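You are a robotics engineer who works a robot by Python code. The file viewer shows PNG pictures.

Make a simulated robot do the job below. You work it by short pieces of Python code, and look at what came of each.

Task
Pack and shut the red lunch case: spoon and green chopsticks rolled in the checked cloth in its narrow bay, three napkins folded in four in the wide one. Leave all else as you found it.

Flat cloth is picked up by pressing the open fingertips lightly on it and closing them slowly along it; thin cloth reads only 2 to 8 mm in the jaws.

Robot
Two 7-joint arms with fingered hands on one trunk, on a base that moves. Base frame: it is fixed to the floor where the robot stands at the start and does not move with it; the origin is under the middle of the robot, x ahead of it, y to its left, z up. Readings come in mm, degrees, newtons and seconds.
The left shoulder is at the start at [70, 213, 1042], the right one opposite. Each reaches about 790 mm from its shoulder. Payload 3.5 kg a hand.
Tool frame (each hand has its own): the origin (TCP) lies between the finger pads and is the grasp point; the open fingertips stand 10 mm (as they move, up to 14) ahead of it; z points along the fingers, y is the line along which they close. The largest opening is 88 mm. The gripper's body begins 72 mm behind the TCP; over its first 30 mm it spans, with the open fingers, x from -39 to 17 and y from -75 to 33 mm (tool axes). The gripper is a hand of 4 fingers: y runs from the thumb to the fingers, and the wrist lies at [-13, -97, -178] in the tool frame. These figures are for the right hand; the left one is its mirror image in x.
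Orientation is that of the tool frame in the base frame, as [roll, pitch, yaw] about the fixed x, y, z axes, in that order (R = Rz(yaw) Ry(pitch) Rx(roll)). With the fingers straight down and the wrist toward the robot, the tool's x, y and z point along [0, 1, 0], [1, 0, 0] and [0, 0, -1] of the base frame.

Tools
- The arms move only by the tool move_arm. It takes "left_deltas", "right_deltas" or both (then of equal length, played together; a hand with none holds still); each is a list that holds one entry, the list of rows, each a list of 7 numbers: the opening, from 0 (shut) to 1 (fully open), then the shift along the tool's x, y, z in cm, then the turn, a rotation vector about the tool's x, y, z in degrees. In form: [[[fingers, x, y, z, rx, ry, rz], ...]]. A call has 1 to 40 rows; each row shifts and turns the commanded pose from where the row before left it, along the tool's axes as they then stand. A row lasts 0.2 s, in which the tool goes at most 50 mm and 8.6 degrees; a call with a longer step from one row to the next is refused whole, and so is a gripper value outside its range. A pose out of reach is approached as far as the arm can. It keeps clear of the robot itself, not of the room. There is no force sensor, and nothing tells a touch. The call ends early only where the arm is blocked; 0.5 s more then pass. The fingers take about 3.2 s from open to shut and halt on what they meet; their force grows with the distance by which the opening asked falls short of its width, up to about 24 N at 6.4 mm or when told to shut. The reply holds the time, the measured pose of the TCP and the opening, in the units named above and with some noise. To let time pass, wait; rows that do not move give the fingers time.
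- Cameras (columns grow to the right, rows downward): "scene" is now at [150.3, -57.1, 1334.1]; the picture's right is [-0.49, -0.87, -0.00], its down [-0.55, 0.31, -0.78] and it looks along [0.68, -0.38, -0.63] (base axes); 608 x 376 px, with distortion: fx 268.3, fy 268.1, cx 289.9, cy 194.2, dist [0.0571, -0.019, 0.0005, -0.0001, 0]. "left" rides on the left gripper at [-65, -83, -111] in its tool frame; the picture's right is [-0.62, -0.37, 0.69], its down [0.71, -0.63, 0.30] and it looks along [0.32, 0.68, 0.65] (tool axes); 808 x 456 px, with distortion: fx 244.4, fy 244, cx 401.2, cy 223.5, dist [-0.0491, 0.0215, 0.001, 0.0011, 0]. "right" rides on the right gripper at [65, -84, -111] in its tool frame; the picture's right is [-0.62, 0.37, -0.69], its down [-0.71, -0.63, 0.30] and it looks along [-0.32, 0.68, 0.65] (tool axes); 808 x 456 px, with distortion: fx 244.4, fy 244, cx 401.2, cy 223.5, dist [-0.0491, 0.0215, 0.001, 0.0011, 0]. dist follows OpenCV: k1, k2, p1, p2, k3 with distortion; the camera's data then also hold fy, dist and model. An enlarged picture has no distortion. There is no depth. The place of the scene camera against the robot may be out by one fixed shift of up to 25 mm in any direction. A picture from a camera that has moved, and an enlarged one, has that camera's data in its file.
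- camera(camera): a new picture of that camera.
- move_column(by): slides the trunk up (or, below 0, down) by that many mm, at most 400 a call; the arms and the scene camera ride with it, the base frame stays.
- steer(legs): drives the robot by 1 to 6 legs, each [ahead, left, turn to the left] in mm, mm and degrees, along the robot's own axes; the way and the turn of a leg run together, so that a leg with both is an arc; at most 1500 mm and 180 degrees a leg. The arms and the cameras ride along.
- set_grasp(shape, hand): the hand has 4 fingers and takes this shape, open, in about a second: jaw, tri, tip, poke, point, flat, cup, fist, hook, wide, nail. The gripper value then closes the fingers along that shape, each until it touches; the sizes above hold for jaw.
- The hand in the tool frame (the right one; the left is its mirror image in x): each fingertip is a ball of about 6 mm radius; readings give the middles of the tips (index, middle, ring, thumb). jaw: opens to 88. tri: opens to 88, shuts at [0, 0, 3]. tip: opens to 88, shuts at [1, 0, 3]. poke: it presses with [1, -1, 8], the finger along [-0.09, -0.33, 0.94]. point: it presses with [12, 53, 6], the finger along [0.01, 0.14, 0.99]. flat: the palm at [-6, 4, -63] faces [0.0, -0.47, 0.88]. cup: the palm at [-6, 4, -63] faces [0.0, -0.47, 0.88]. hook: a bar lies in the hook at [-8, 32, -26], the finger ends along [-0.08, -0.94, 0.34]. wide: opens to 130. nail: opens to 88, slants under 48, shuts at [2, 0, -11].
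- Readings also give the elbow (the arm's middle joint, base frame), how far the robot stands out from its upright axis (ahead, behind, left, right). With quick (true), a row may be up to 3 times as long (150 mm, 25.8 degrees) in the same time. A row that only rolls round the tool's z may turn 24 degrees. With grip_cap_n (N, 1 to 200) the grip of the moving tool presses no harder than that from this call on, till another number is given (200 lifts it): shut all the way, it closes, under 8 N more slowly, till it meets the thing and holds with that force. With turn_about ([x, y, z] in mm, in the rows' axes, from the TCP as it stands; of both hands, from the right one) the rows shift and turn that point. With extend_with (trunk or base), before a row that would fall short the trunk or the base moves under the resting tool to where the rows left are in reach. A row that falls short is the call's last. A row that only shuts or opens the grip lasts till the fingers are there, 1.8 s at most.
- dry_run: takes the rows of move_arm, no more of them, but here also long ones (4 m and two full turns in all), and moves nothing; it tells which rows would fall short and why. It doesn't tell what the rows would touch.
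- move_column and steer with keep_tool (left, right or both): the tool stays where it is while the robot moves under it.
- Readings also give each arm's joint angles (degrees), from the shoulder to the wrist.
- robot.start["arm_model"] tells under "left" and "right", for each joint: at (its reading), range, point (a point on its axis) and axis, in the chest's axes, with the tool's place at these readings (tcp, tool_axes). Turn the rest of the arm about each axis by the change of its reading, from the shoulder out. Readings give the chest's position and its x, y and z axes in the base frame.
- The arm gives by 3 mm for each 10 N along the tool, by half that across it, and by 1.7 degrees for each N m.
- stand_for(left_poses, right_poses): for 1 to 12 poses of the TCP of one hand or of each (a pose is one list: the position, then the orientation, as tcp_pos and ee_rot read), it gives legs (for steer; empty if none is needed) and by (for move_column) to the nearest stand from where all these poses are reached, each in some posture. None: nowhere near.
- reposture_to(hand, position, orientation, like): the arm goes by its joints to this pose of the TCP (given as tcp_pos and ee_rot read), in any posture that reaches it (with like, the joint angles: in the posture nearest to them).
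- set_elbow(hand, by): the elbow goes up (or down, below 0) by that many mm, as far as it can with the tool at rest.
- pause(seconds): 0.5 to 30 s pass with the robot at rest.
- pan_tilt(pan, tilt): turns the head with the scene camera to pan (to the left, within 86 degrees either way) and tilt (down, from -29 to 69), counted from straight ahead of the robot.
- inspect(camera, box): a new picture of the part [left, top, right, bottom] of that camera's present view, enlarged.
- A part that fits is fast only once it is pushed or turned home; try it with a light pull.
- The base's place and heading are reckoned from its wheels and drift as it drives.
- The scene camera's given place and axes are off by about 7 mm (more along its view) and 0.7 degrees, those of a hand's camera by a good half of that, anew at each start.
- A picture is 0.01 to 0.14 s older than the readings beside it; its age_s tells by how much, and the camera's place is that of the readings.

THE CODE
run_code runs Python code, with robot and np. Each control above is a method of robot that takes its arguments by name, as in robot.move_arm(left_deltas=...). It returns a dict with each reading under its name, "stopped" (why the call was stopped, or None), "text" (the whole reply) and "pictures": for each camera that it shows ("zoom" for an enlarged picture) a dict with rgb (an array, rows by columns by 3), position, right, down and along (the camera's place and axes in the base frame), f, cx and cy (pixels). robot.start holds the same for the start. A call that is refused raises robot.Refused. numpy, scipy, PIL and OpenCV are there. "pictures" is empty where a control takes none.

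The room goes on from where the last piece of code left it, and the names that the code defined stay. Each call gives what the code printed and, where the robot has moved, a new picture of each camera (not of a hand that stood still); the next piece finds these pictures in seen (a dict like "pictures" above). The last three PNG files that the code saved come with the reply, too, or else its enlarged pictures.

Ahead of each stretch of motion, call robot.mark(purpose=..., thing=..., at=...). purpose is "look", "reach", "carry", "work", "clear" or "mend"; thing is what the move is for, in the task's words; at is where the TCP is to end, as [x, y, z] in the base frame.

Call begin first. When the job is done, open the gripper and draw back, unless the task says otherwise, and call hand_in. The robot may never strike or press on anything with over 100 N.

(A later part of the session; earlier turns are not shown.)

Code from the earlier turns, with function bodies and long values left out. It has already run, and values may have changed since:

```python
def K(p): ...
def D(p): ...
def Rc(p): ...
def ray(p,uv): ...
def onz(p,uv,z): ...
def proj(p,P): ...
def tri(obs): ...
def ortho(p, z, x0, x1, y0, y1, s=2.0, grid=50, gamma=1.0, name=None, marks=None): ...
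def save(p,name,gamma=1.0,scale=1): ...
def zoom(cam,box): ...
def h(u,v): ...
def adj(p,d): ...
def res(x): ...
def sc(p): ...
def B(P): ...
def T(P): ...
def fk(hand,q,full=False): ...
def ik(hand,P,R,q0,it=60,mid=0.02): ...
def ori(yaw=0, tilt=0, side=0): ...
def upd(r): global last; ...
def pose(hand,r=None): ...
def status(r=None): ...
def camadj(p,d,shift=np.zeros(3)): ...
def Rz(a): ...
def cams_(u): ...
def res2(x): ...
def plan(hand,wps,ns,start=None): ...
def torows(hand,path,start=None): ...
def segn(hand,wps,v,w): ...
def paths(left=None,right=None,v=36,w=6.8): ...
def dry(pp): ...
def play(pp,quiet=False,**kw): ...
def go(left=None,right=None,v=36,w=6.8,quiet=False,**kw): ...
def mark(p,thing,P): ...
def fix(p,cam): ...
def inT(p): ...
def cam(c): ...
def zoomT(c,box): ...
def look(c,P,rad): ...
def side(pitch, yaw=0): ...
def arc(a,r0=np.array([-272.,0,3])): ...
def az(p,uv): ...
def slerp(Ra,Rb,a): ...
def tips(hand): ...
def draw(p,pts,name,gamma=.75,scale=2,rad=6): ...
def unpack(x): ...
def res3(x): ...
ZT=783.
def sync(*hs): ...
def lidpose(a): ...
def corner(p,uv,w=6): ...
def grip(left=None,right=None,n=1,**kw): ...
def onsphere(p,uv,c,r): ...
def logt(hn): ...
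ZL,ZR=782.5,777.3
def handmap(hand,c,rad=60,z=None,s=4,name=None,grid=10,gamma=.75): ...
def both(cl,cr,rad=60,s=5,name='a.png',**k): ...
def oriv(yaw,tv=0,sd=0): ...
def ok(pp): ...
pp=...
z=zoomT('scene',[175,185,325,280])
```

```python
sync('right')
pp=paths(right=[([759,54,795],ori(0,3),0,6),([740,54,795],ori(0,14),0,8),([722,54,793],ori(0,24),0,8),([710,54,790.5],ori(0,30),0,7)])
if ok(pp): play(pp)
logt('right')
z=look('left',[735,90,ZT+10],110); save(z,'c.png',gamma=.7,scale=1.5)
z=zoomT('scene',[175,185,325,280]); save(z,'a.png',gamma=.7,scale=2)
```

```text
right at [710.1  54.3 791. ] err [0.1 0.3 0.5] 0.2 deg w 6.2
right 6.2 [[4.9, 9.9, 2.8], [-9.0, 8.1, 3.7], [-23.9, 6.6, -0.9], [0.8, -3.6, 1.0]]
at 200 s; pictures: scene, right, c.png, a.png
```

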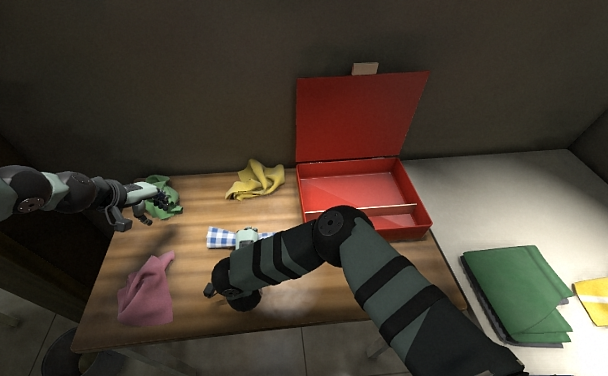

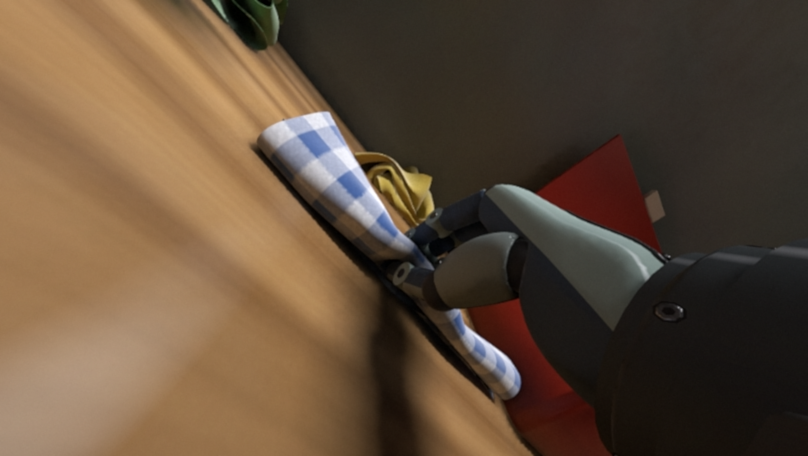

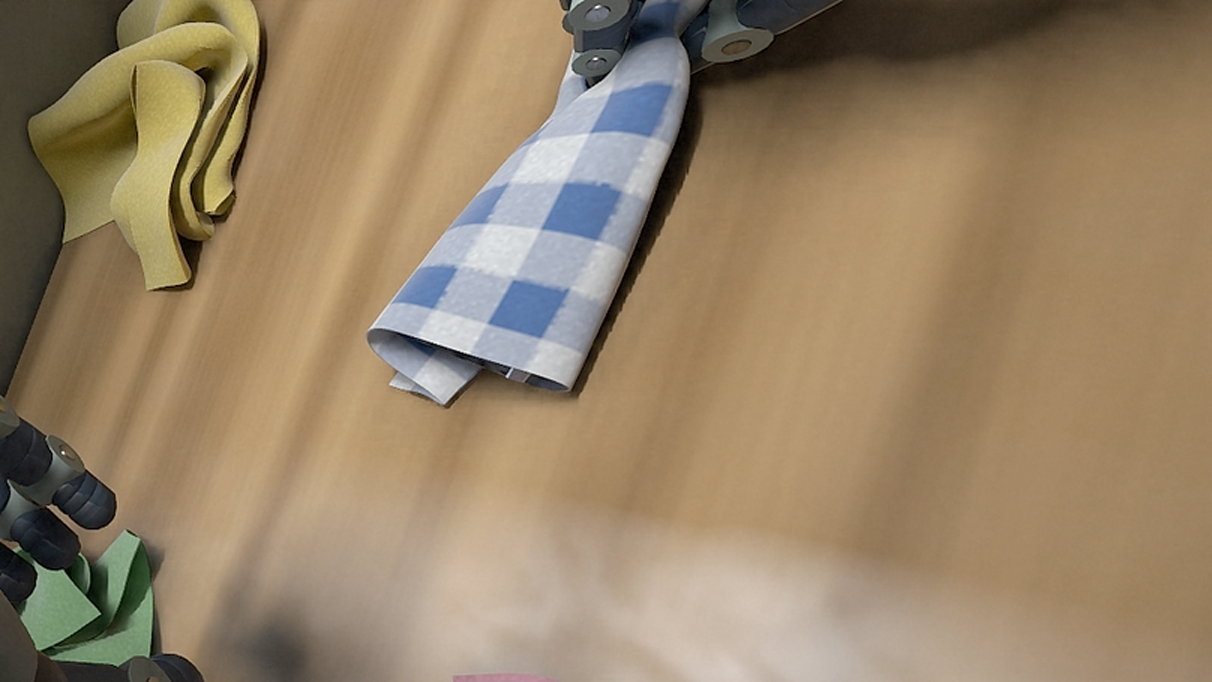

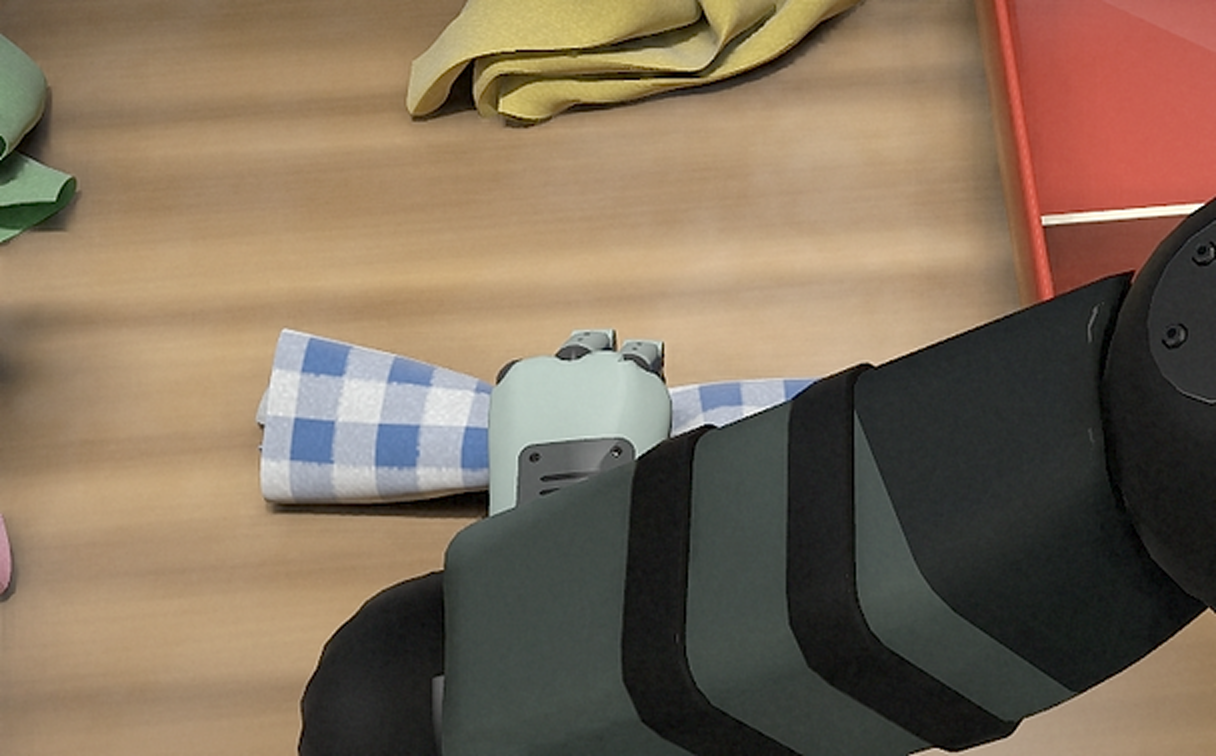

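```python
mark('clear','roll of checked cloth',[715,-30,880])
pp=paths(right=[([708,54,794],None,.25,None,3),([703,52,822],ori(0,20),.45,14),([720,-30,890],ori(15,0),.75,26)])
if ok(pp): play(pp)
z=zoomT('scene',[185,185,325,300]); ortho(z,ZT+8,600,860,-130,200,s=3,grid=20,gamma=.8,name='a.png')
z=look('right',[735,40,ZT],125); save(z,'b.png',gamma=.7,scale=1.5)
z=look('left',[735,140,ZT],50); save(z,'c.png',gamma=.6,scale=1.5)
```

```text
right at [719.5 -29.3 890.6] err [-0.5  0.7  0.6] 0.0 deg w 62.0
at 203 s; pictures: scene, right, a.png, b.png, c.png
```

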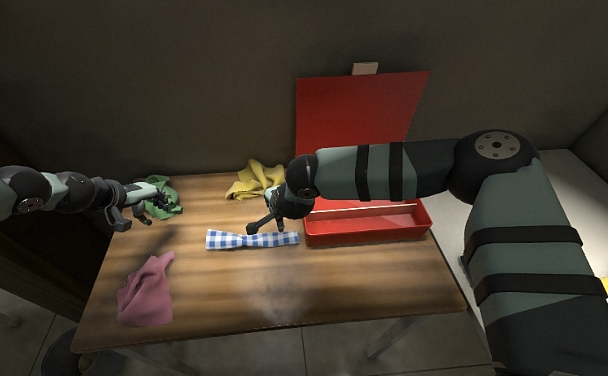

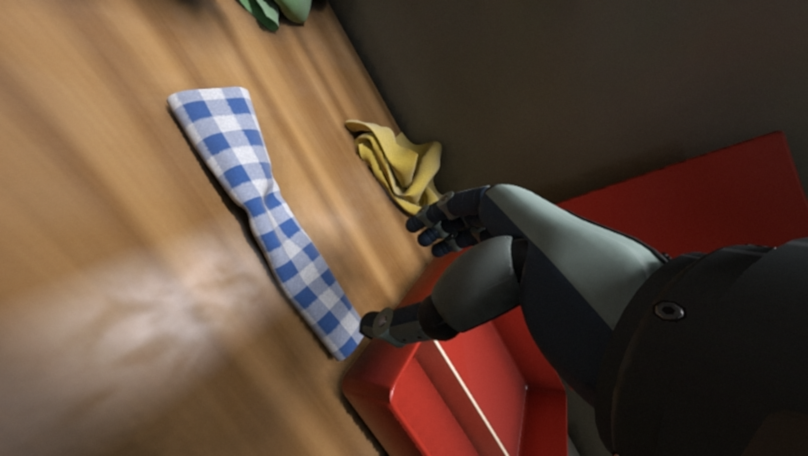

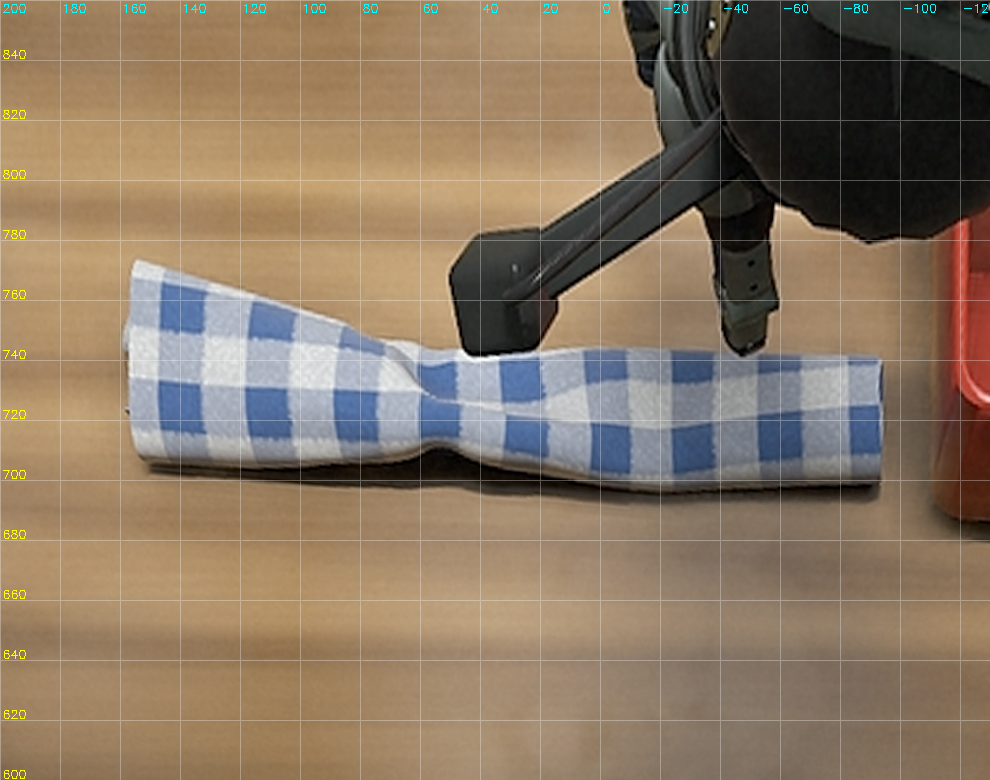

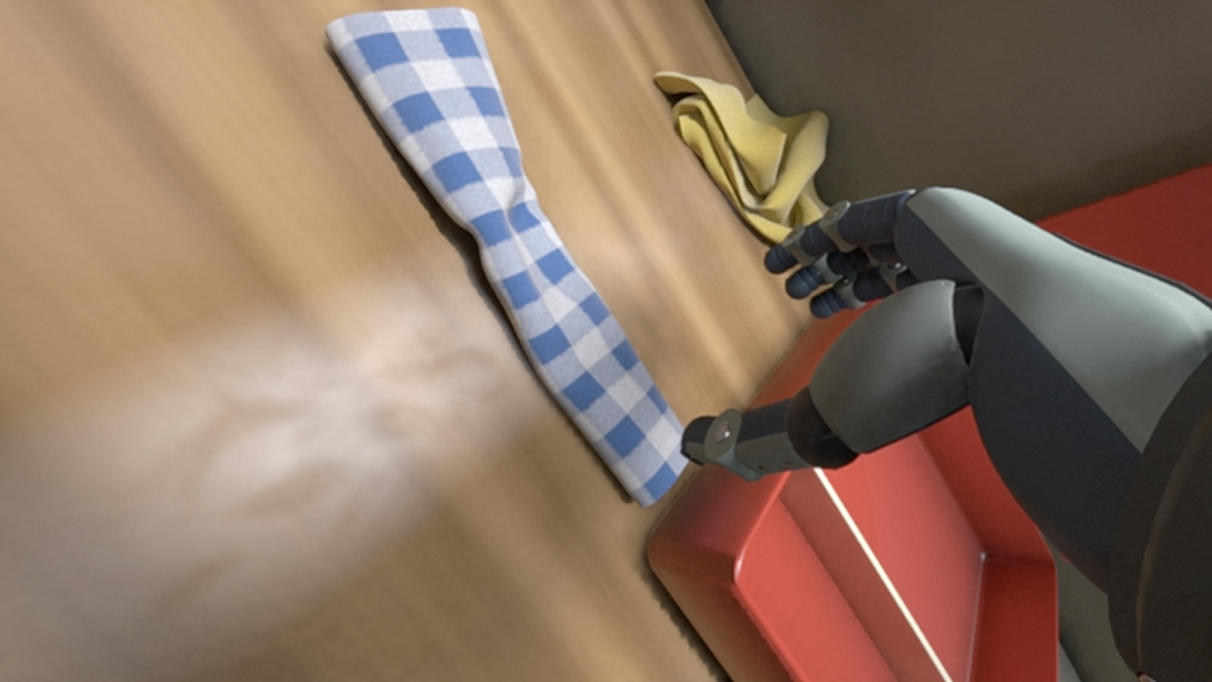

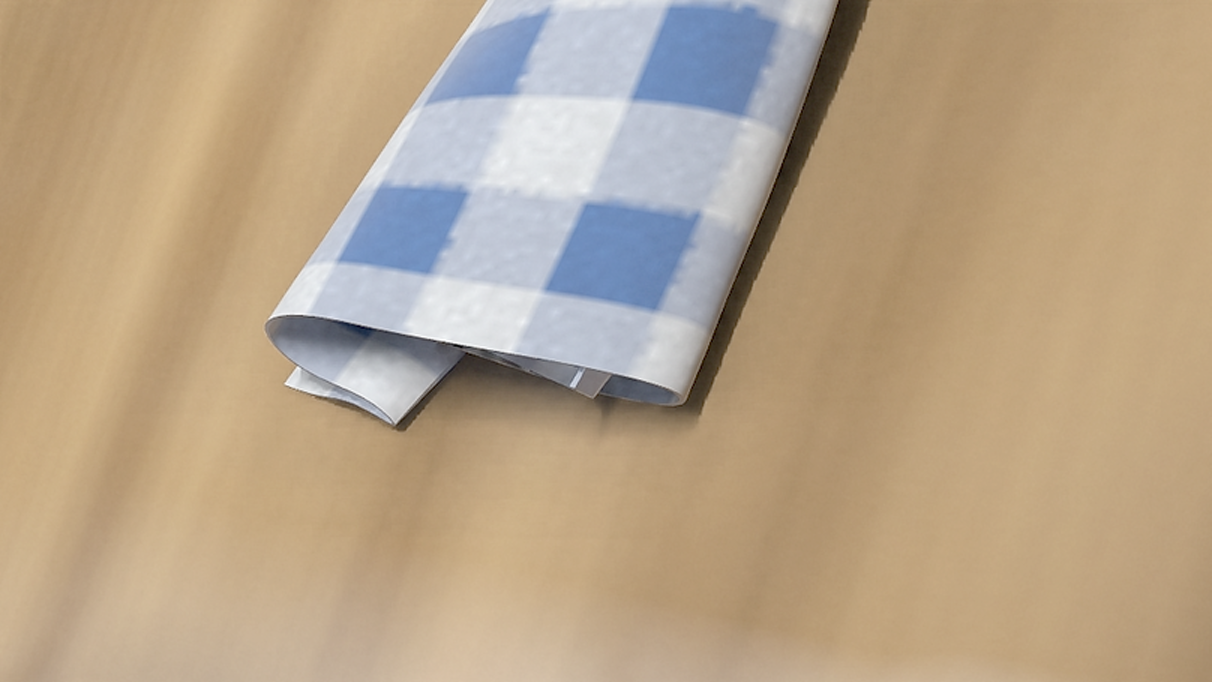

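```python
sync('right')
mark('reach','roll of checked cloth',[717,58,786])
pp=paths(right=[([716,35,840],ori(3,0),.62,28),([716,58,805],ori(0,0),.58,18),([716,58,786.3],None,.58,8)])
if ok(pp): play(pp)
logt('right'); save(cam('right'),'a.png',gamma=.7)
go(right=[(None,None,0,None,8)],grip_cap_n=8); logt('right')
mark('carry','roll of checked cloth',[742,-250,806])
go(right=[([716,58,815],None,0,9),([712,50,850],None,0,14)]); logt('right')
z=look('left',[715,90,ZT+30],110); save(z,'c.png',gamma=.7,scale=1.5)
z=zoomT('scene',[175,195,325,290]); save(z,'b.png',gamma=.7,scale=2)
```

```text
right at [716.7  58.3 787.4] err [0.7 0.3 1.1] 0.3 deg w 51.5
right 51.5 [[5.2, 30.8, 3.1], [-9.6, 32.4, 3.1], [-23.2, 31.9, 0.4], [0.0, -32.7, 4.1]]
right at [716.4  57.7 787.3] err [ 0.4 -0.3  1. ] 0.3 deg w 16.0
right 16.0 [[4.8, 14.9, 3.5], [-9.2, 14.3, 2.8], [-24.2, 12.5, -0.8], [1.3, -9.5, 0.2]]
right at [711.6  49.6 849.9] err [-0.4 -0.4 -0.1] 0.1 deg w 12.5
right 12.5 [[4.5, 12.3, 2.4], [-8.5, 12.1, 2.6], [-23.1, 9.2, 0.9], [1.0, -9.8, 2.0]]
at 213 s; pictures: scene, right, a.png, c.png, b.png
```

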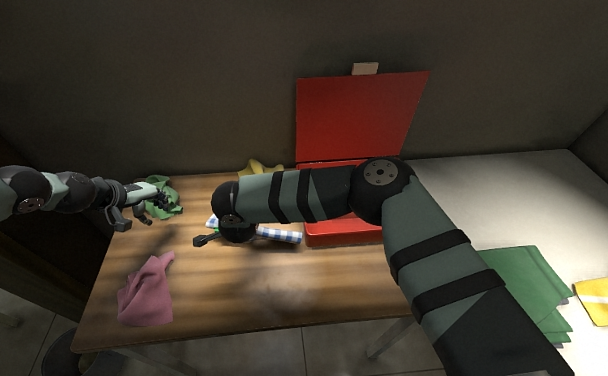

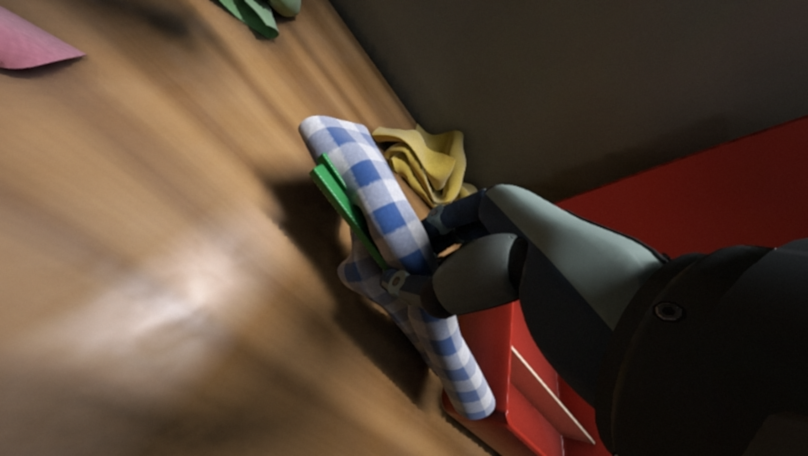

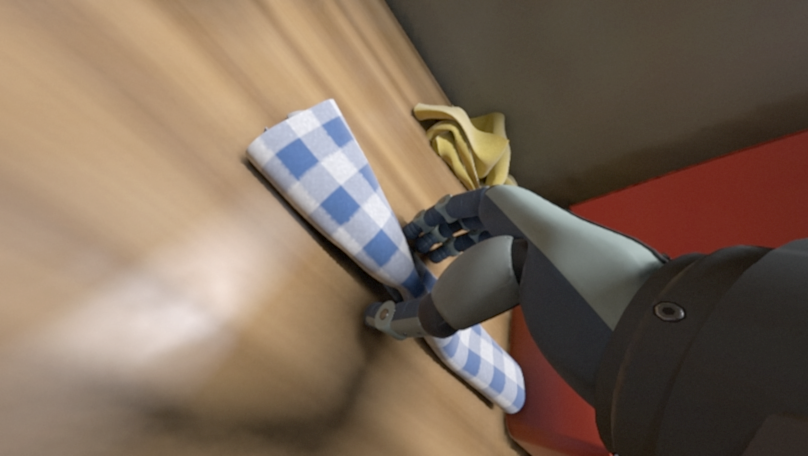

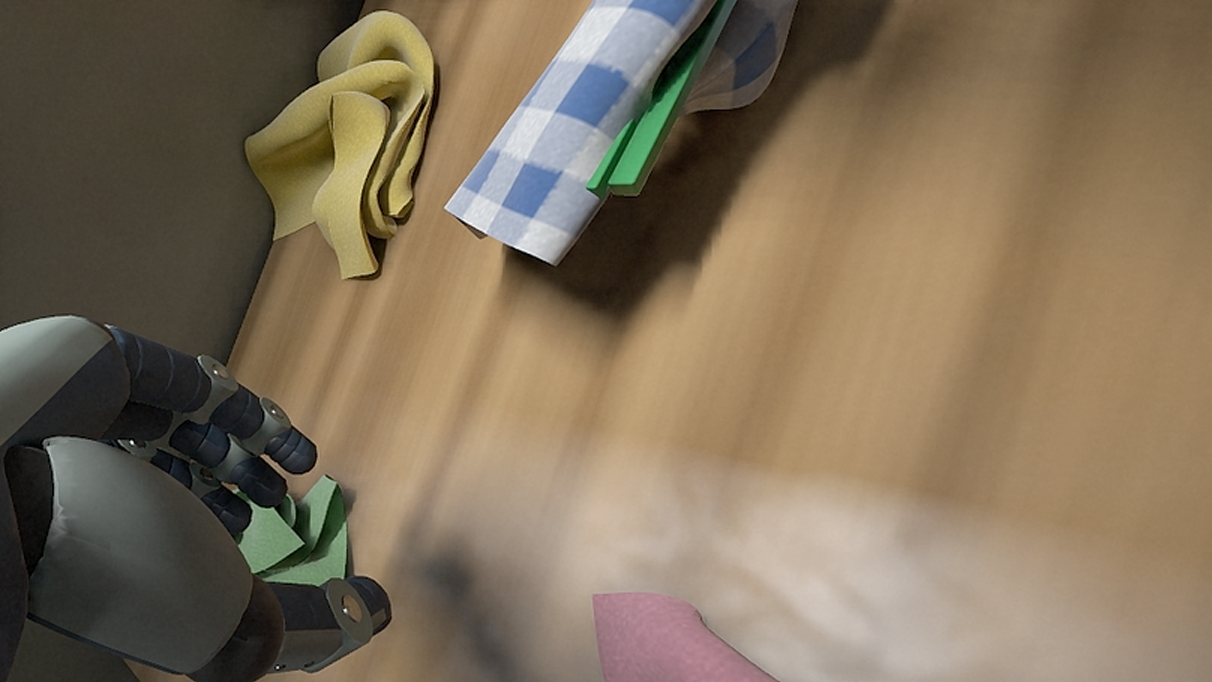

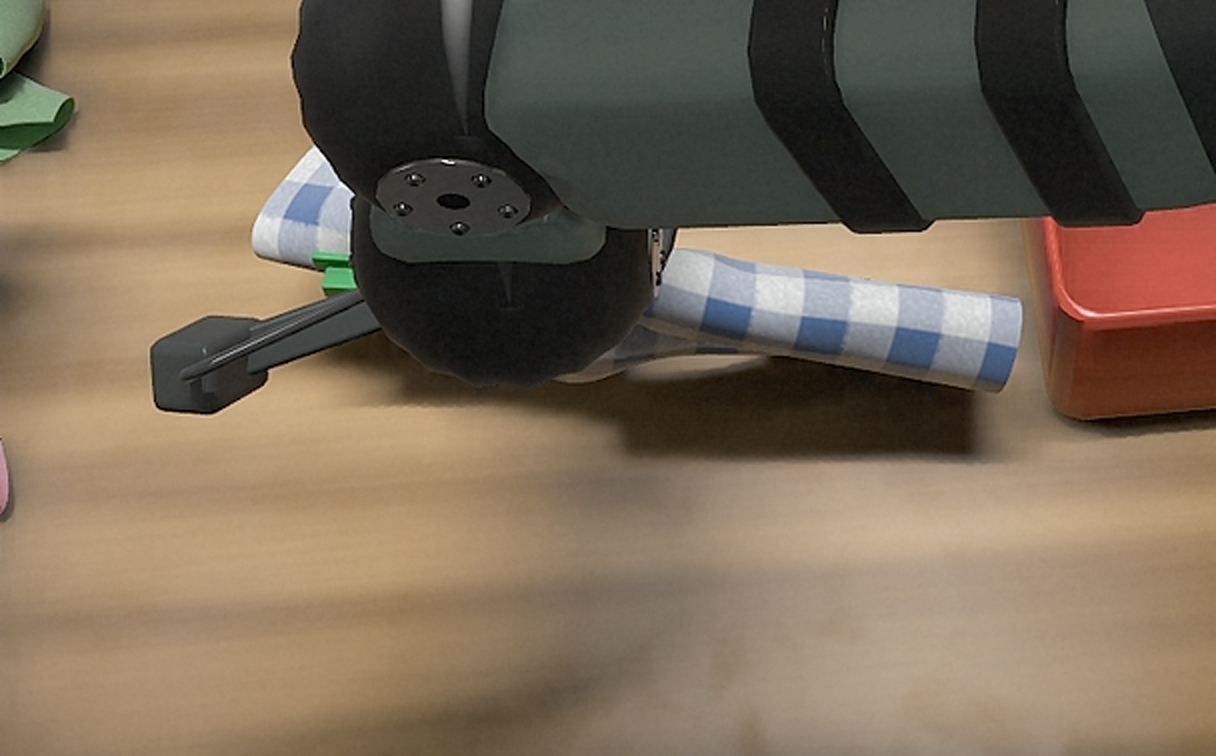

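```python
z=zoomT('right',[280,100,460,340]); save(z,'a.png',gamma=.55,scale=2)
z=zoomT('right',[350,250,520,440]); save(z,'b.png',gamma=.5,scale=2)
lT=cam('left'); save(lT,'c.png',gamma=.6,scale=2)
```

```text
at 218 s; pictures: a.png, b.png, c.png
```

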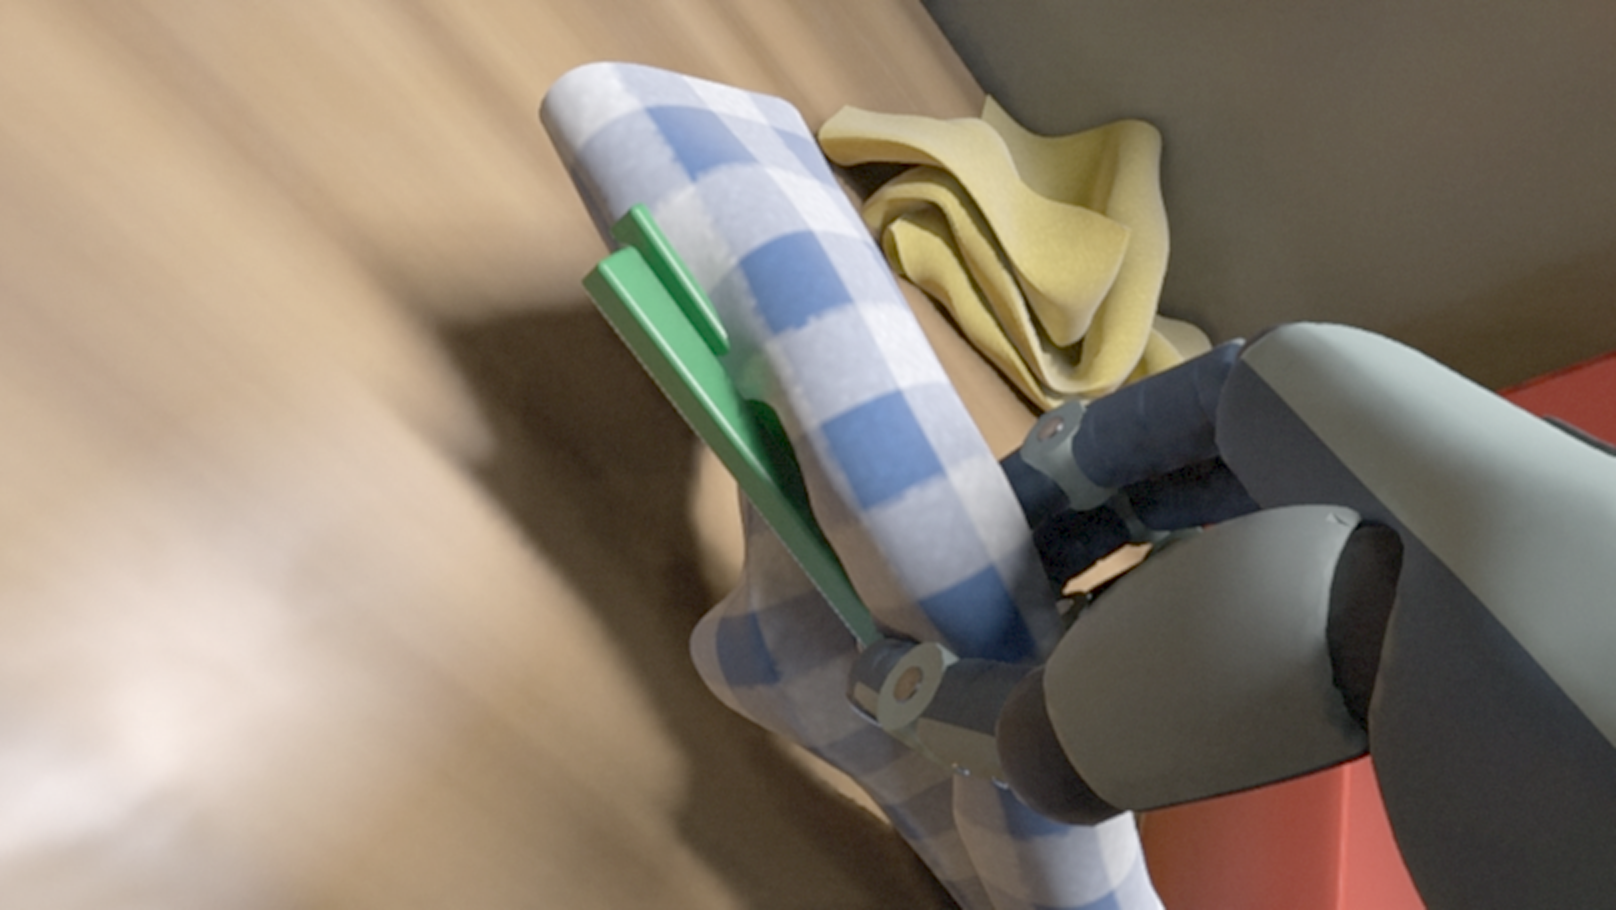

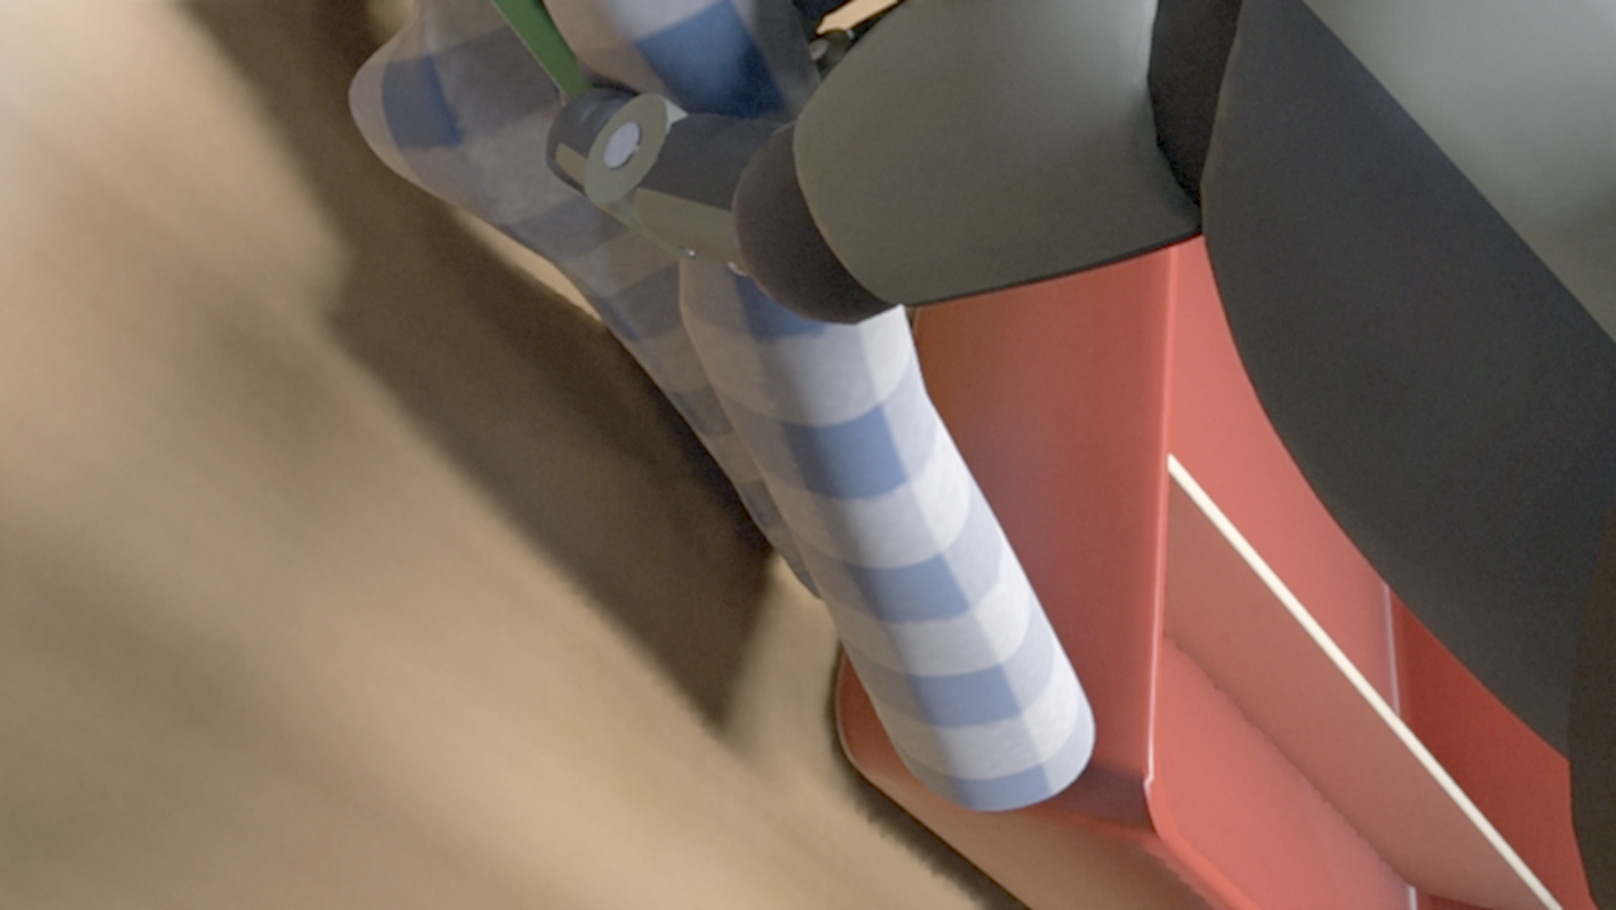

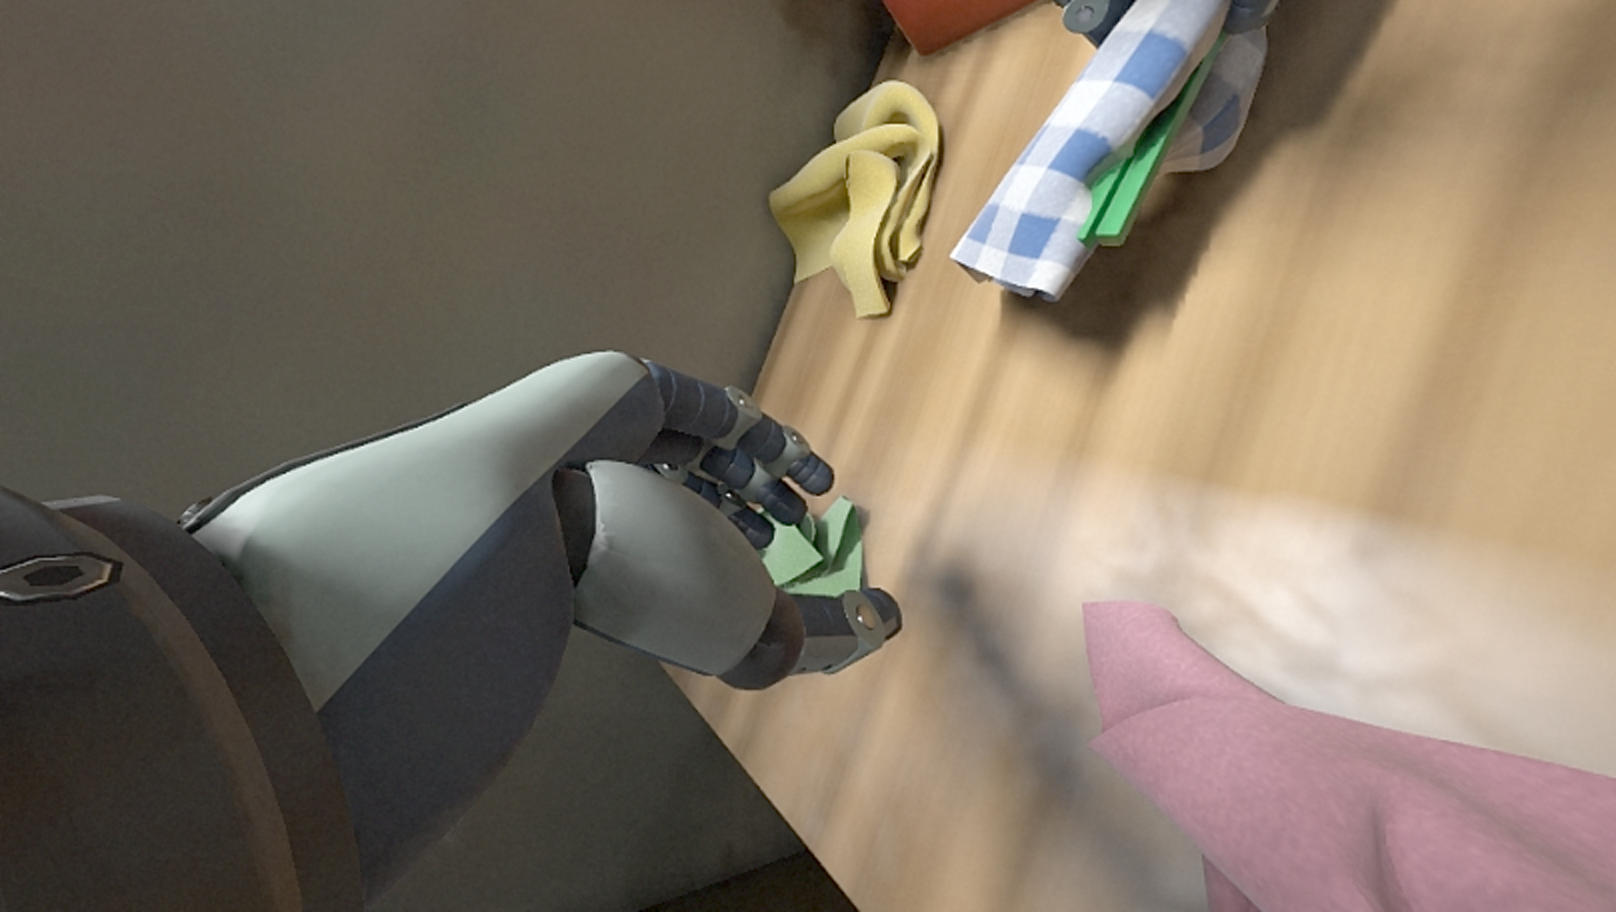

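```python
sync('right')
mark('mend','roll of checked cloth',[732,50,789])
pp=paths(right=[([785,50,848],None,0,22),([790,50,826],None,0,11),([762,50,808],None,0,12),([738,50,793],None,0,10),([734,50,789],None,0,5)])
if ok(pp): play(pp)
go(right=[(None,None,.42,None,4)])
pp=paths(right=[([732,48,825],None,.45,14),([735,-40,885],ori(15),.35,28)])
if ok(pp): play(pp)
z=zoomT('scene',[180,175,325,290]); ortho(z,ZT+8,620,880,-130,200,s=3,grid=20,gamma=.8,name='a.png')
z=look('right',[745,40,ZT],125); save(z,'b.png',gamma=.7,scale=1.5)
z=look('left',[745,110,ZT],80); save(z,'c.png',gamma=.6,scale=1.5)
```

```text
right at [734.4  50.4 788.5] err [ 0.4  0.4 -0.5] 0.1 deg w 12.5
right at [734.4  50.4 788.5] err [ 0.4  0.4 -0.5] 0.1 deg w 34.7
right at [735.2 -39.6 884.6] err [ 0.2  0.4 -0.4] 0.1 deg w 30.4
at 226 s; pictures: scene, right, a.png, b.png, c.png
```

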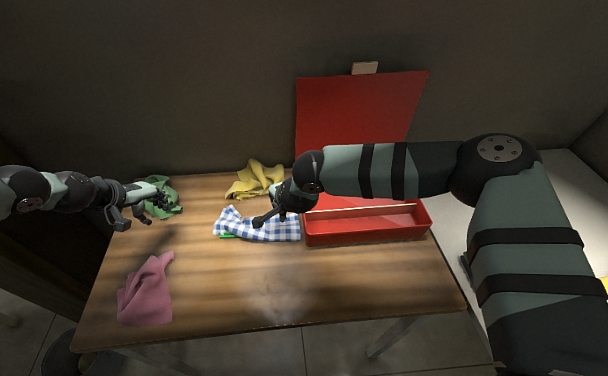

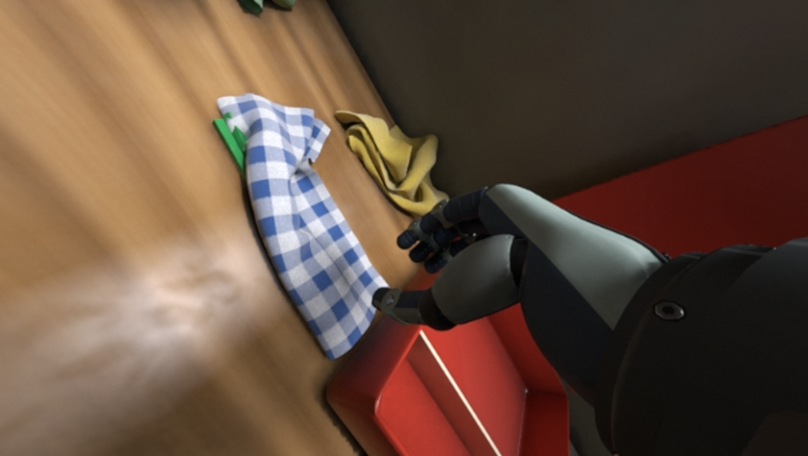

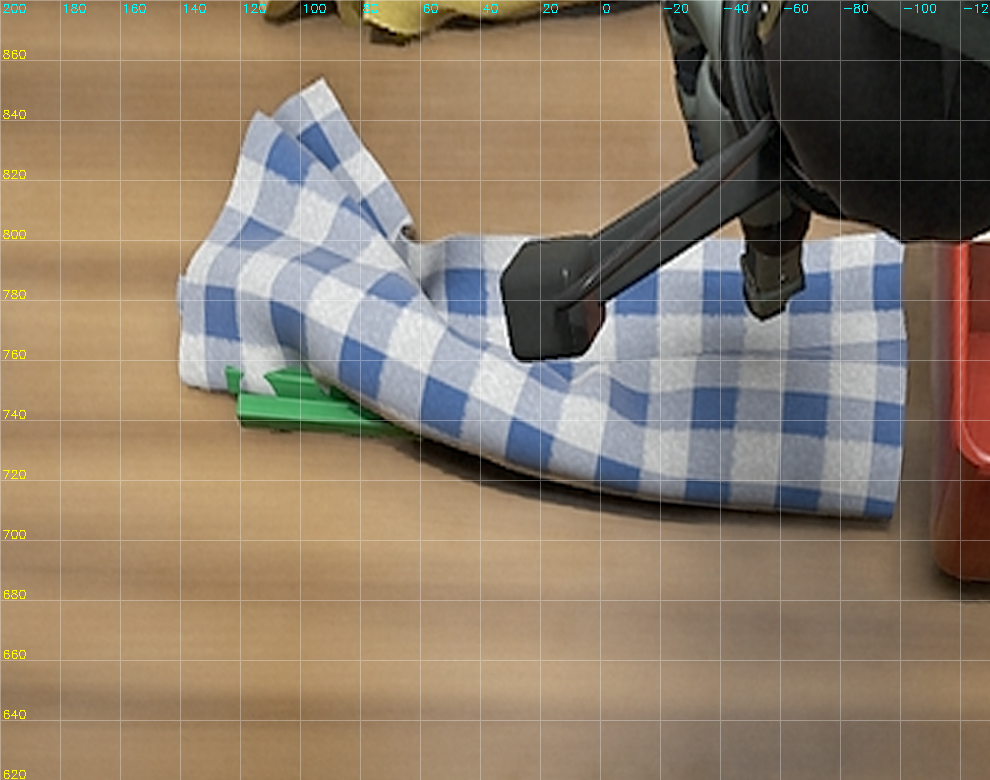

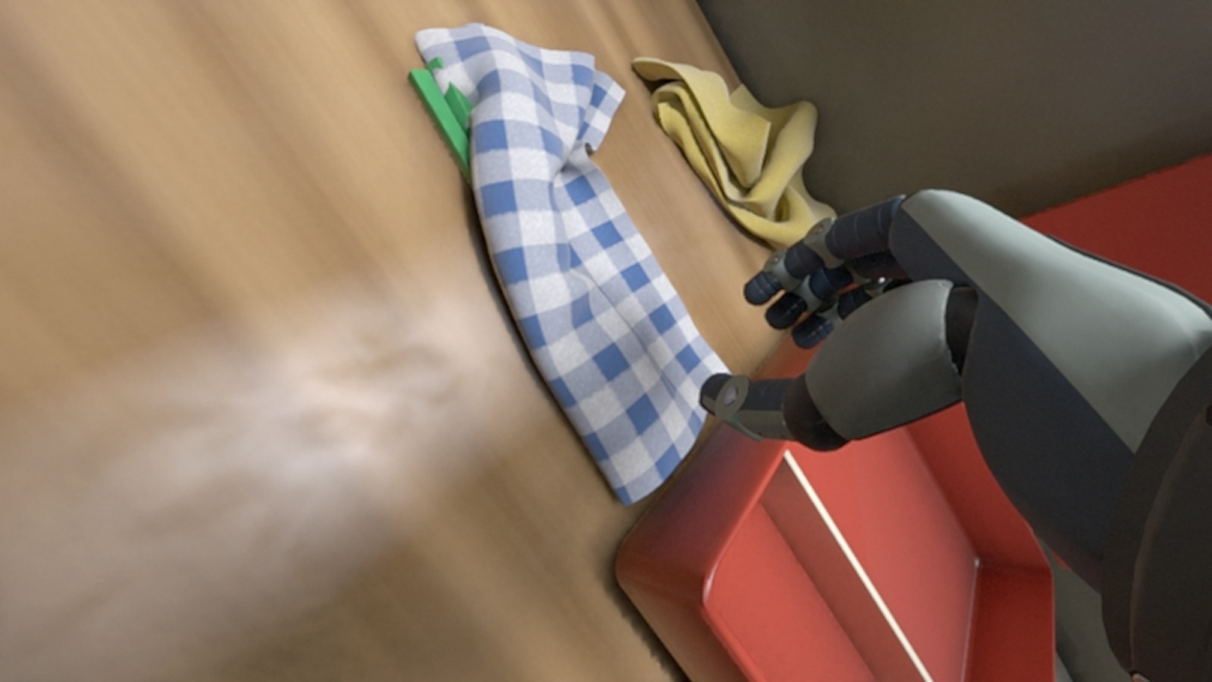

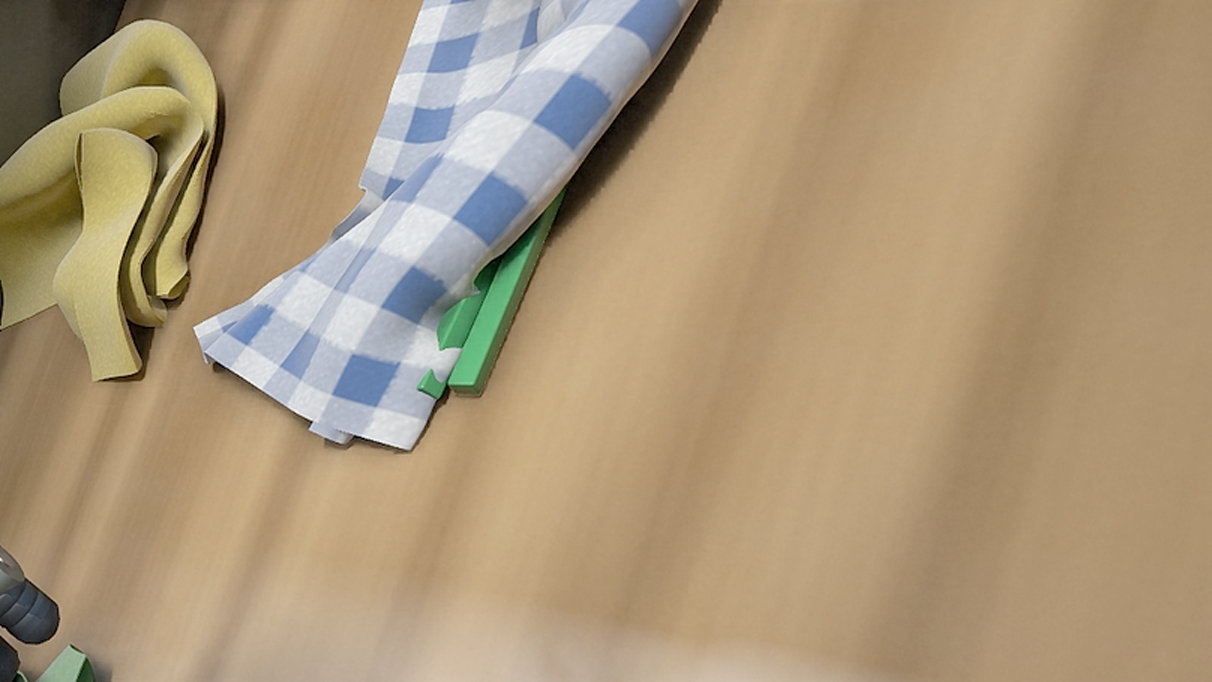

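```python
z=look('right',[790,-40,ZR],65); save(z,'a.png',gamma=.6,scale=1.5)
z=look('right',[805,95,ZR],60); save(z,'b.png',gamma=.6,scale=1.5)
z=look('left',[805,95,ZL],60); save(z,'c.png',gamma=.6,scale=1.5)
```

```text
at 226 s; pictures: a.png, b.png, c.png
```

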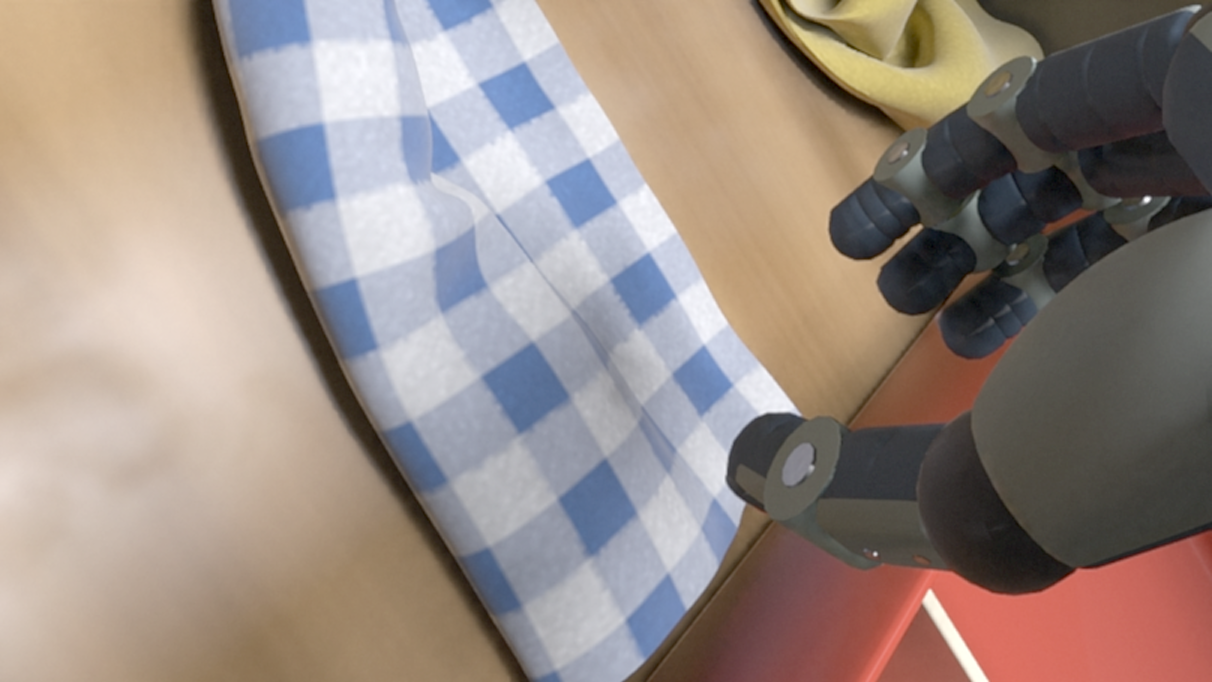

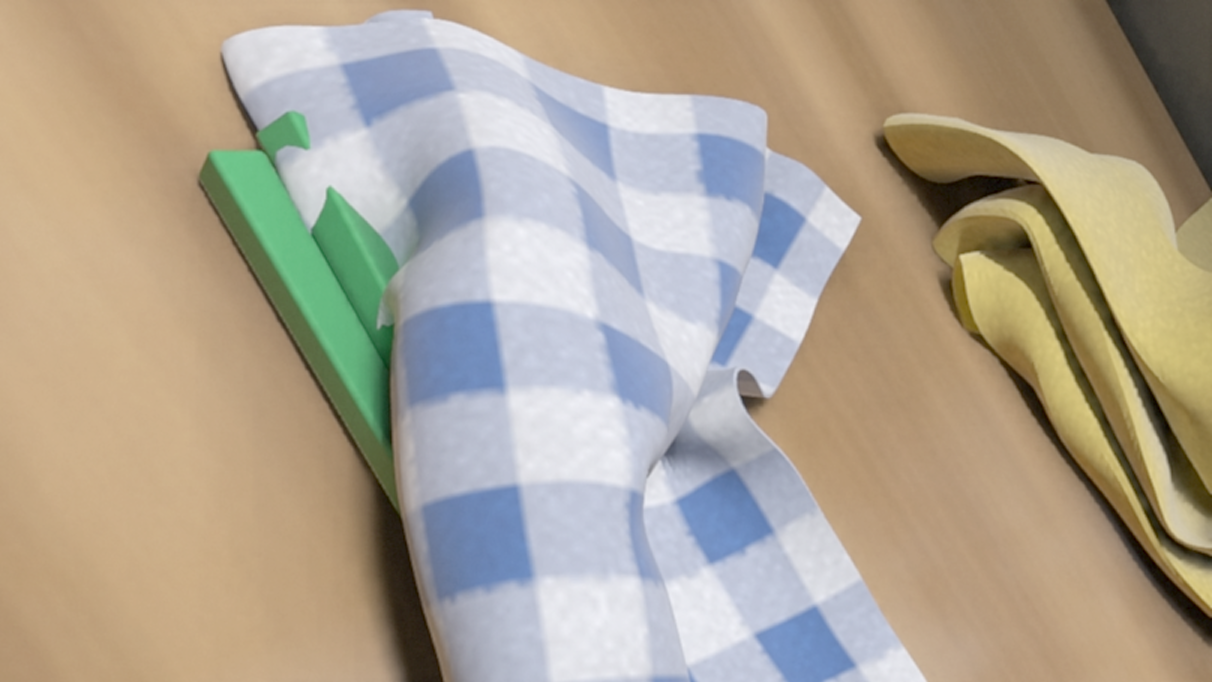

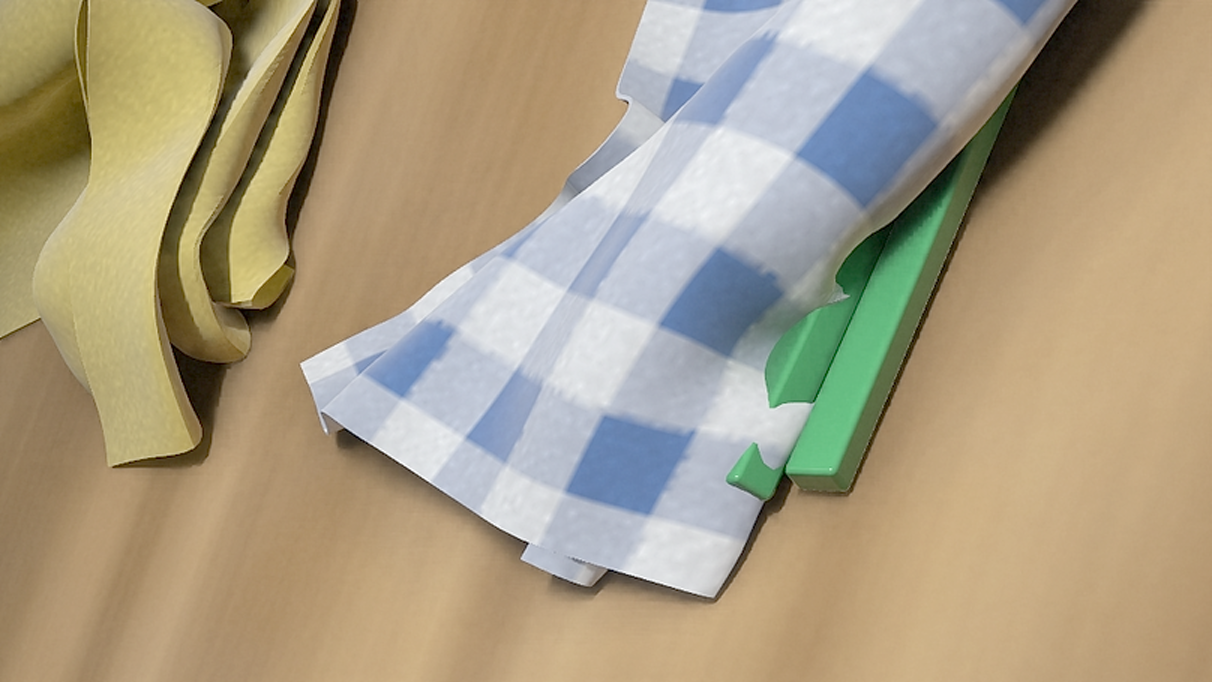

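```python
sync()
mark('mend','loose end of the checked cloth',[828,92,791])
RL,RR=ori(-45,2),ori(8,2)
pp=paths(left=[([805,140,860],ori(-40,1),.38,30),([827,92,815],RL,.38,20)],right=[([762,-46,840],ori(10,1),.32,22),([772,-48,808],RR,.3,16)])
if ok(pp): play(pp)
both([827,92],[772,-48])
```

```text
left at [828.3  92.9 814.9] err [ 1.3  0.9 -0.1] 0.4 deg w 33.5
right at [771.9 -48.2 808. ] err [-0.1 -0.2  0. ] 0.4 deg w 26.9
at 229 s; pictures: scene, right, left, a.png
```

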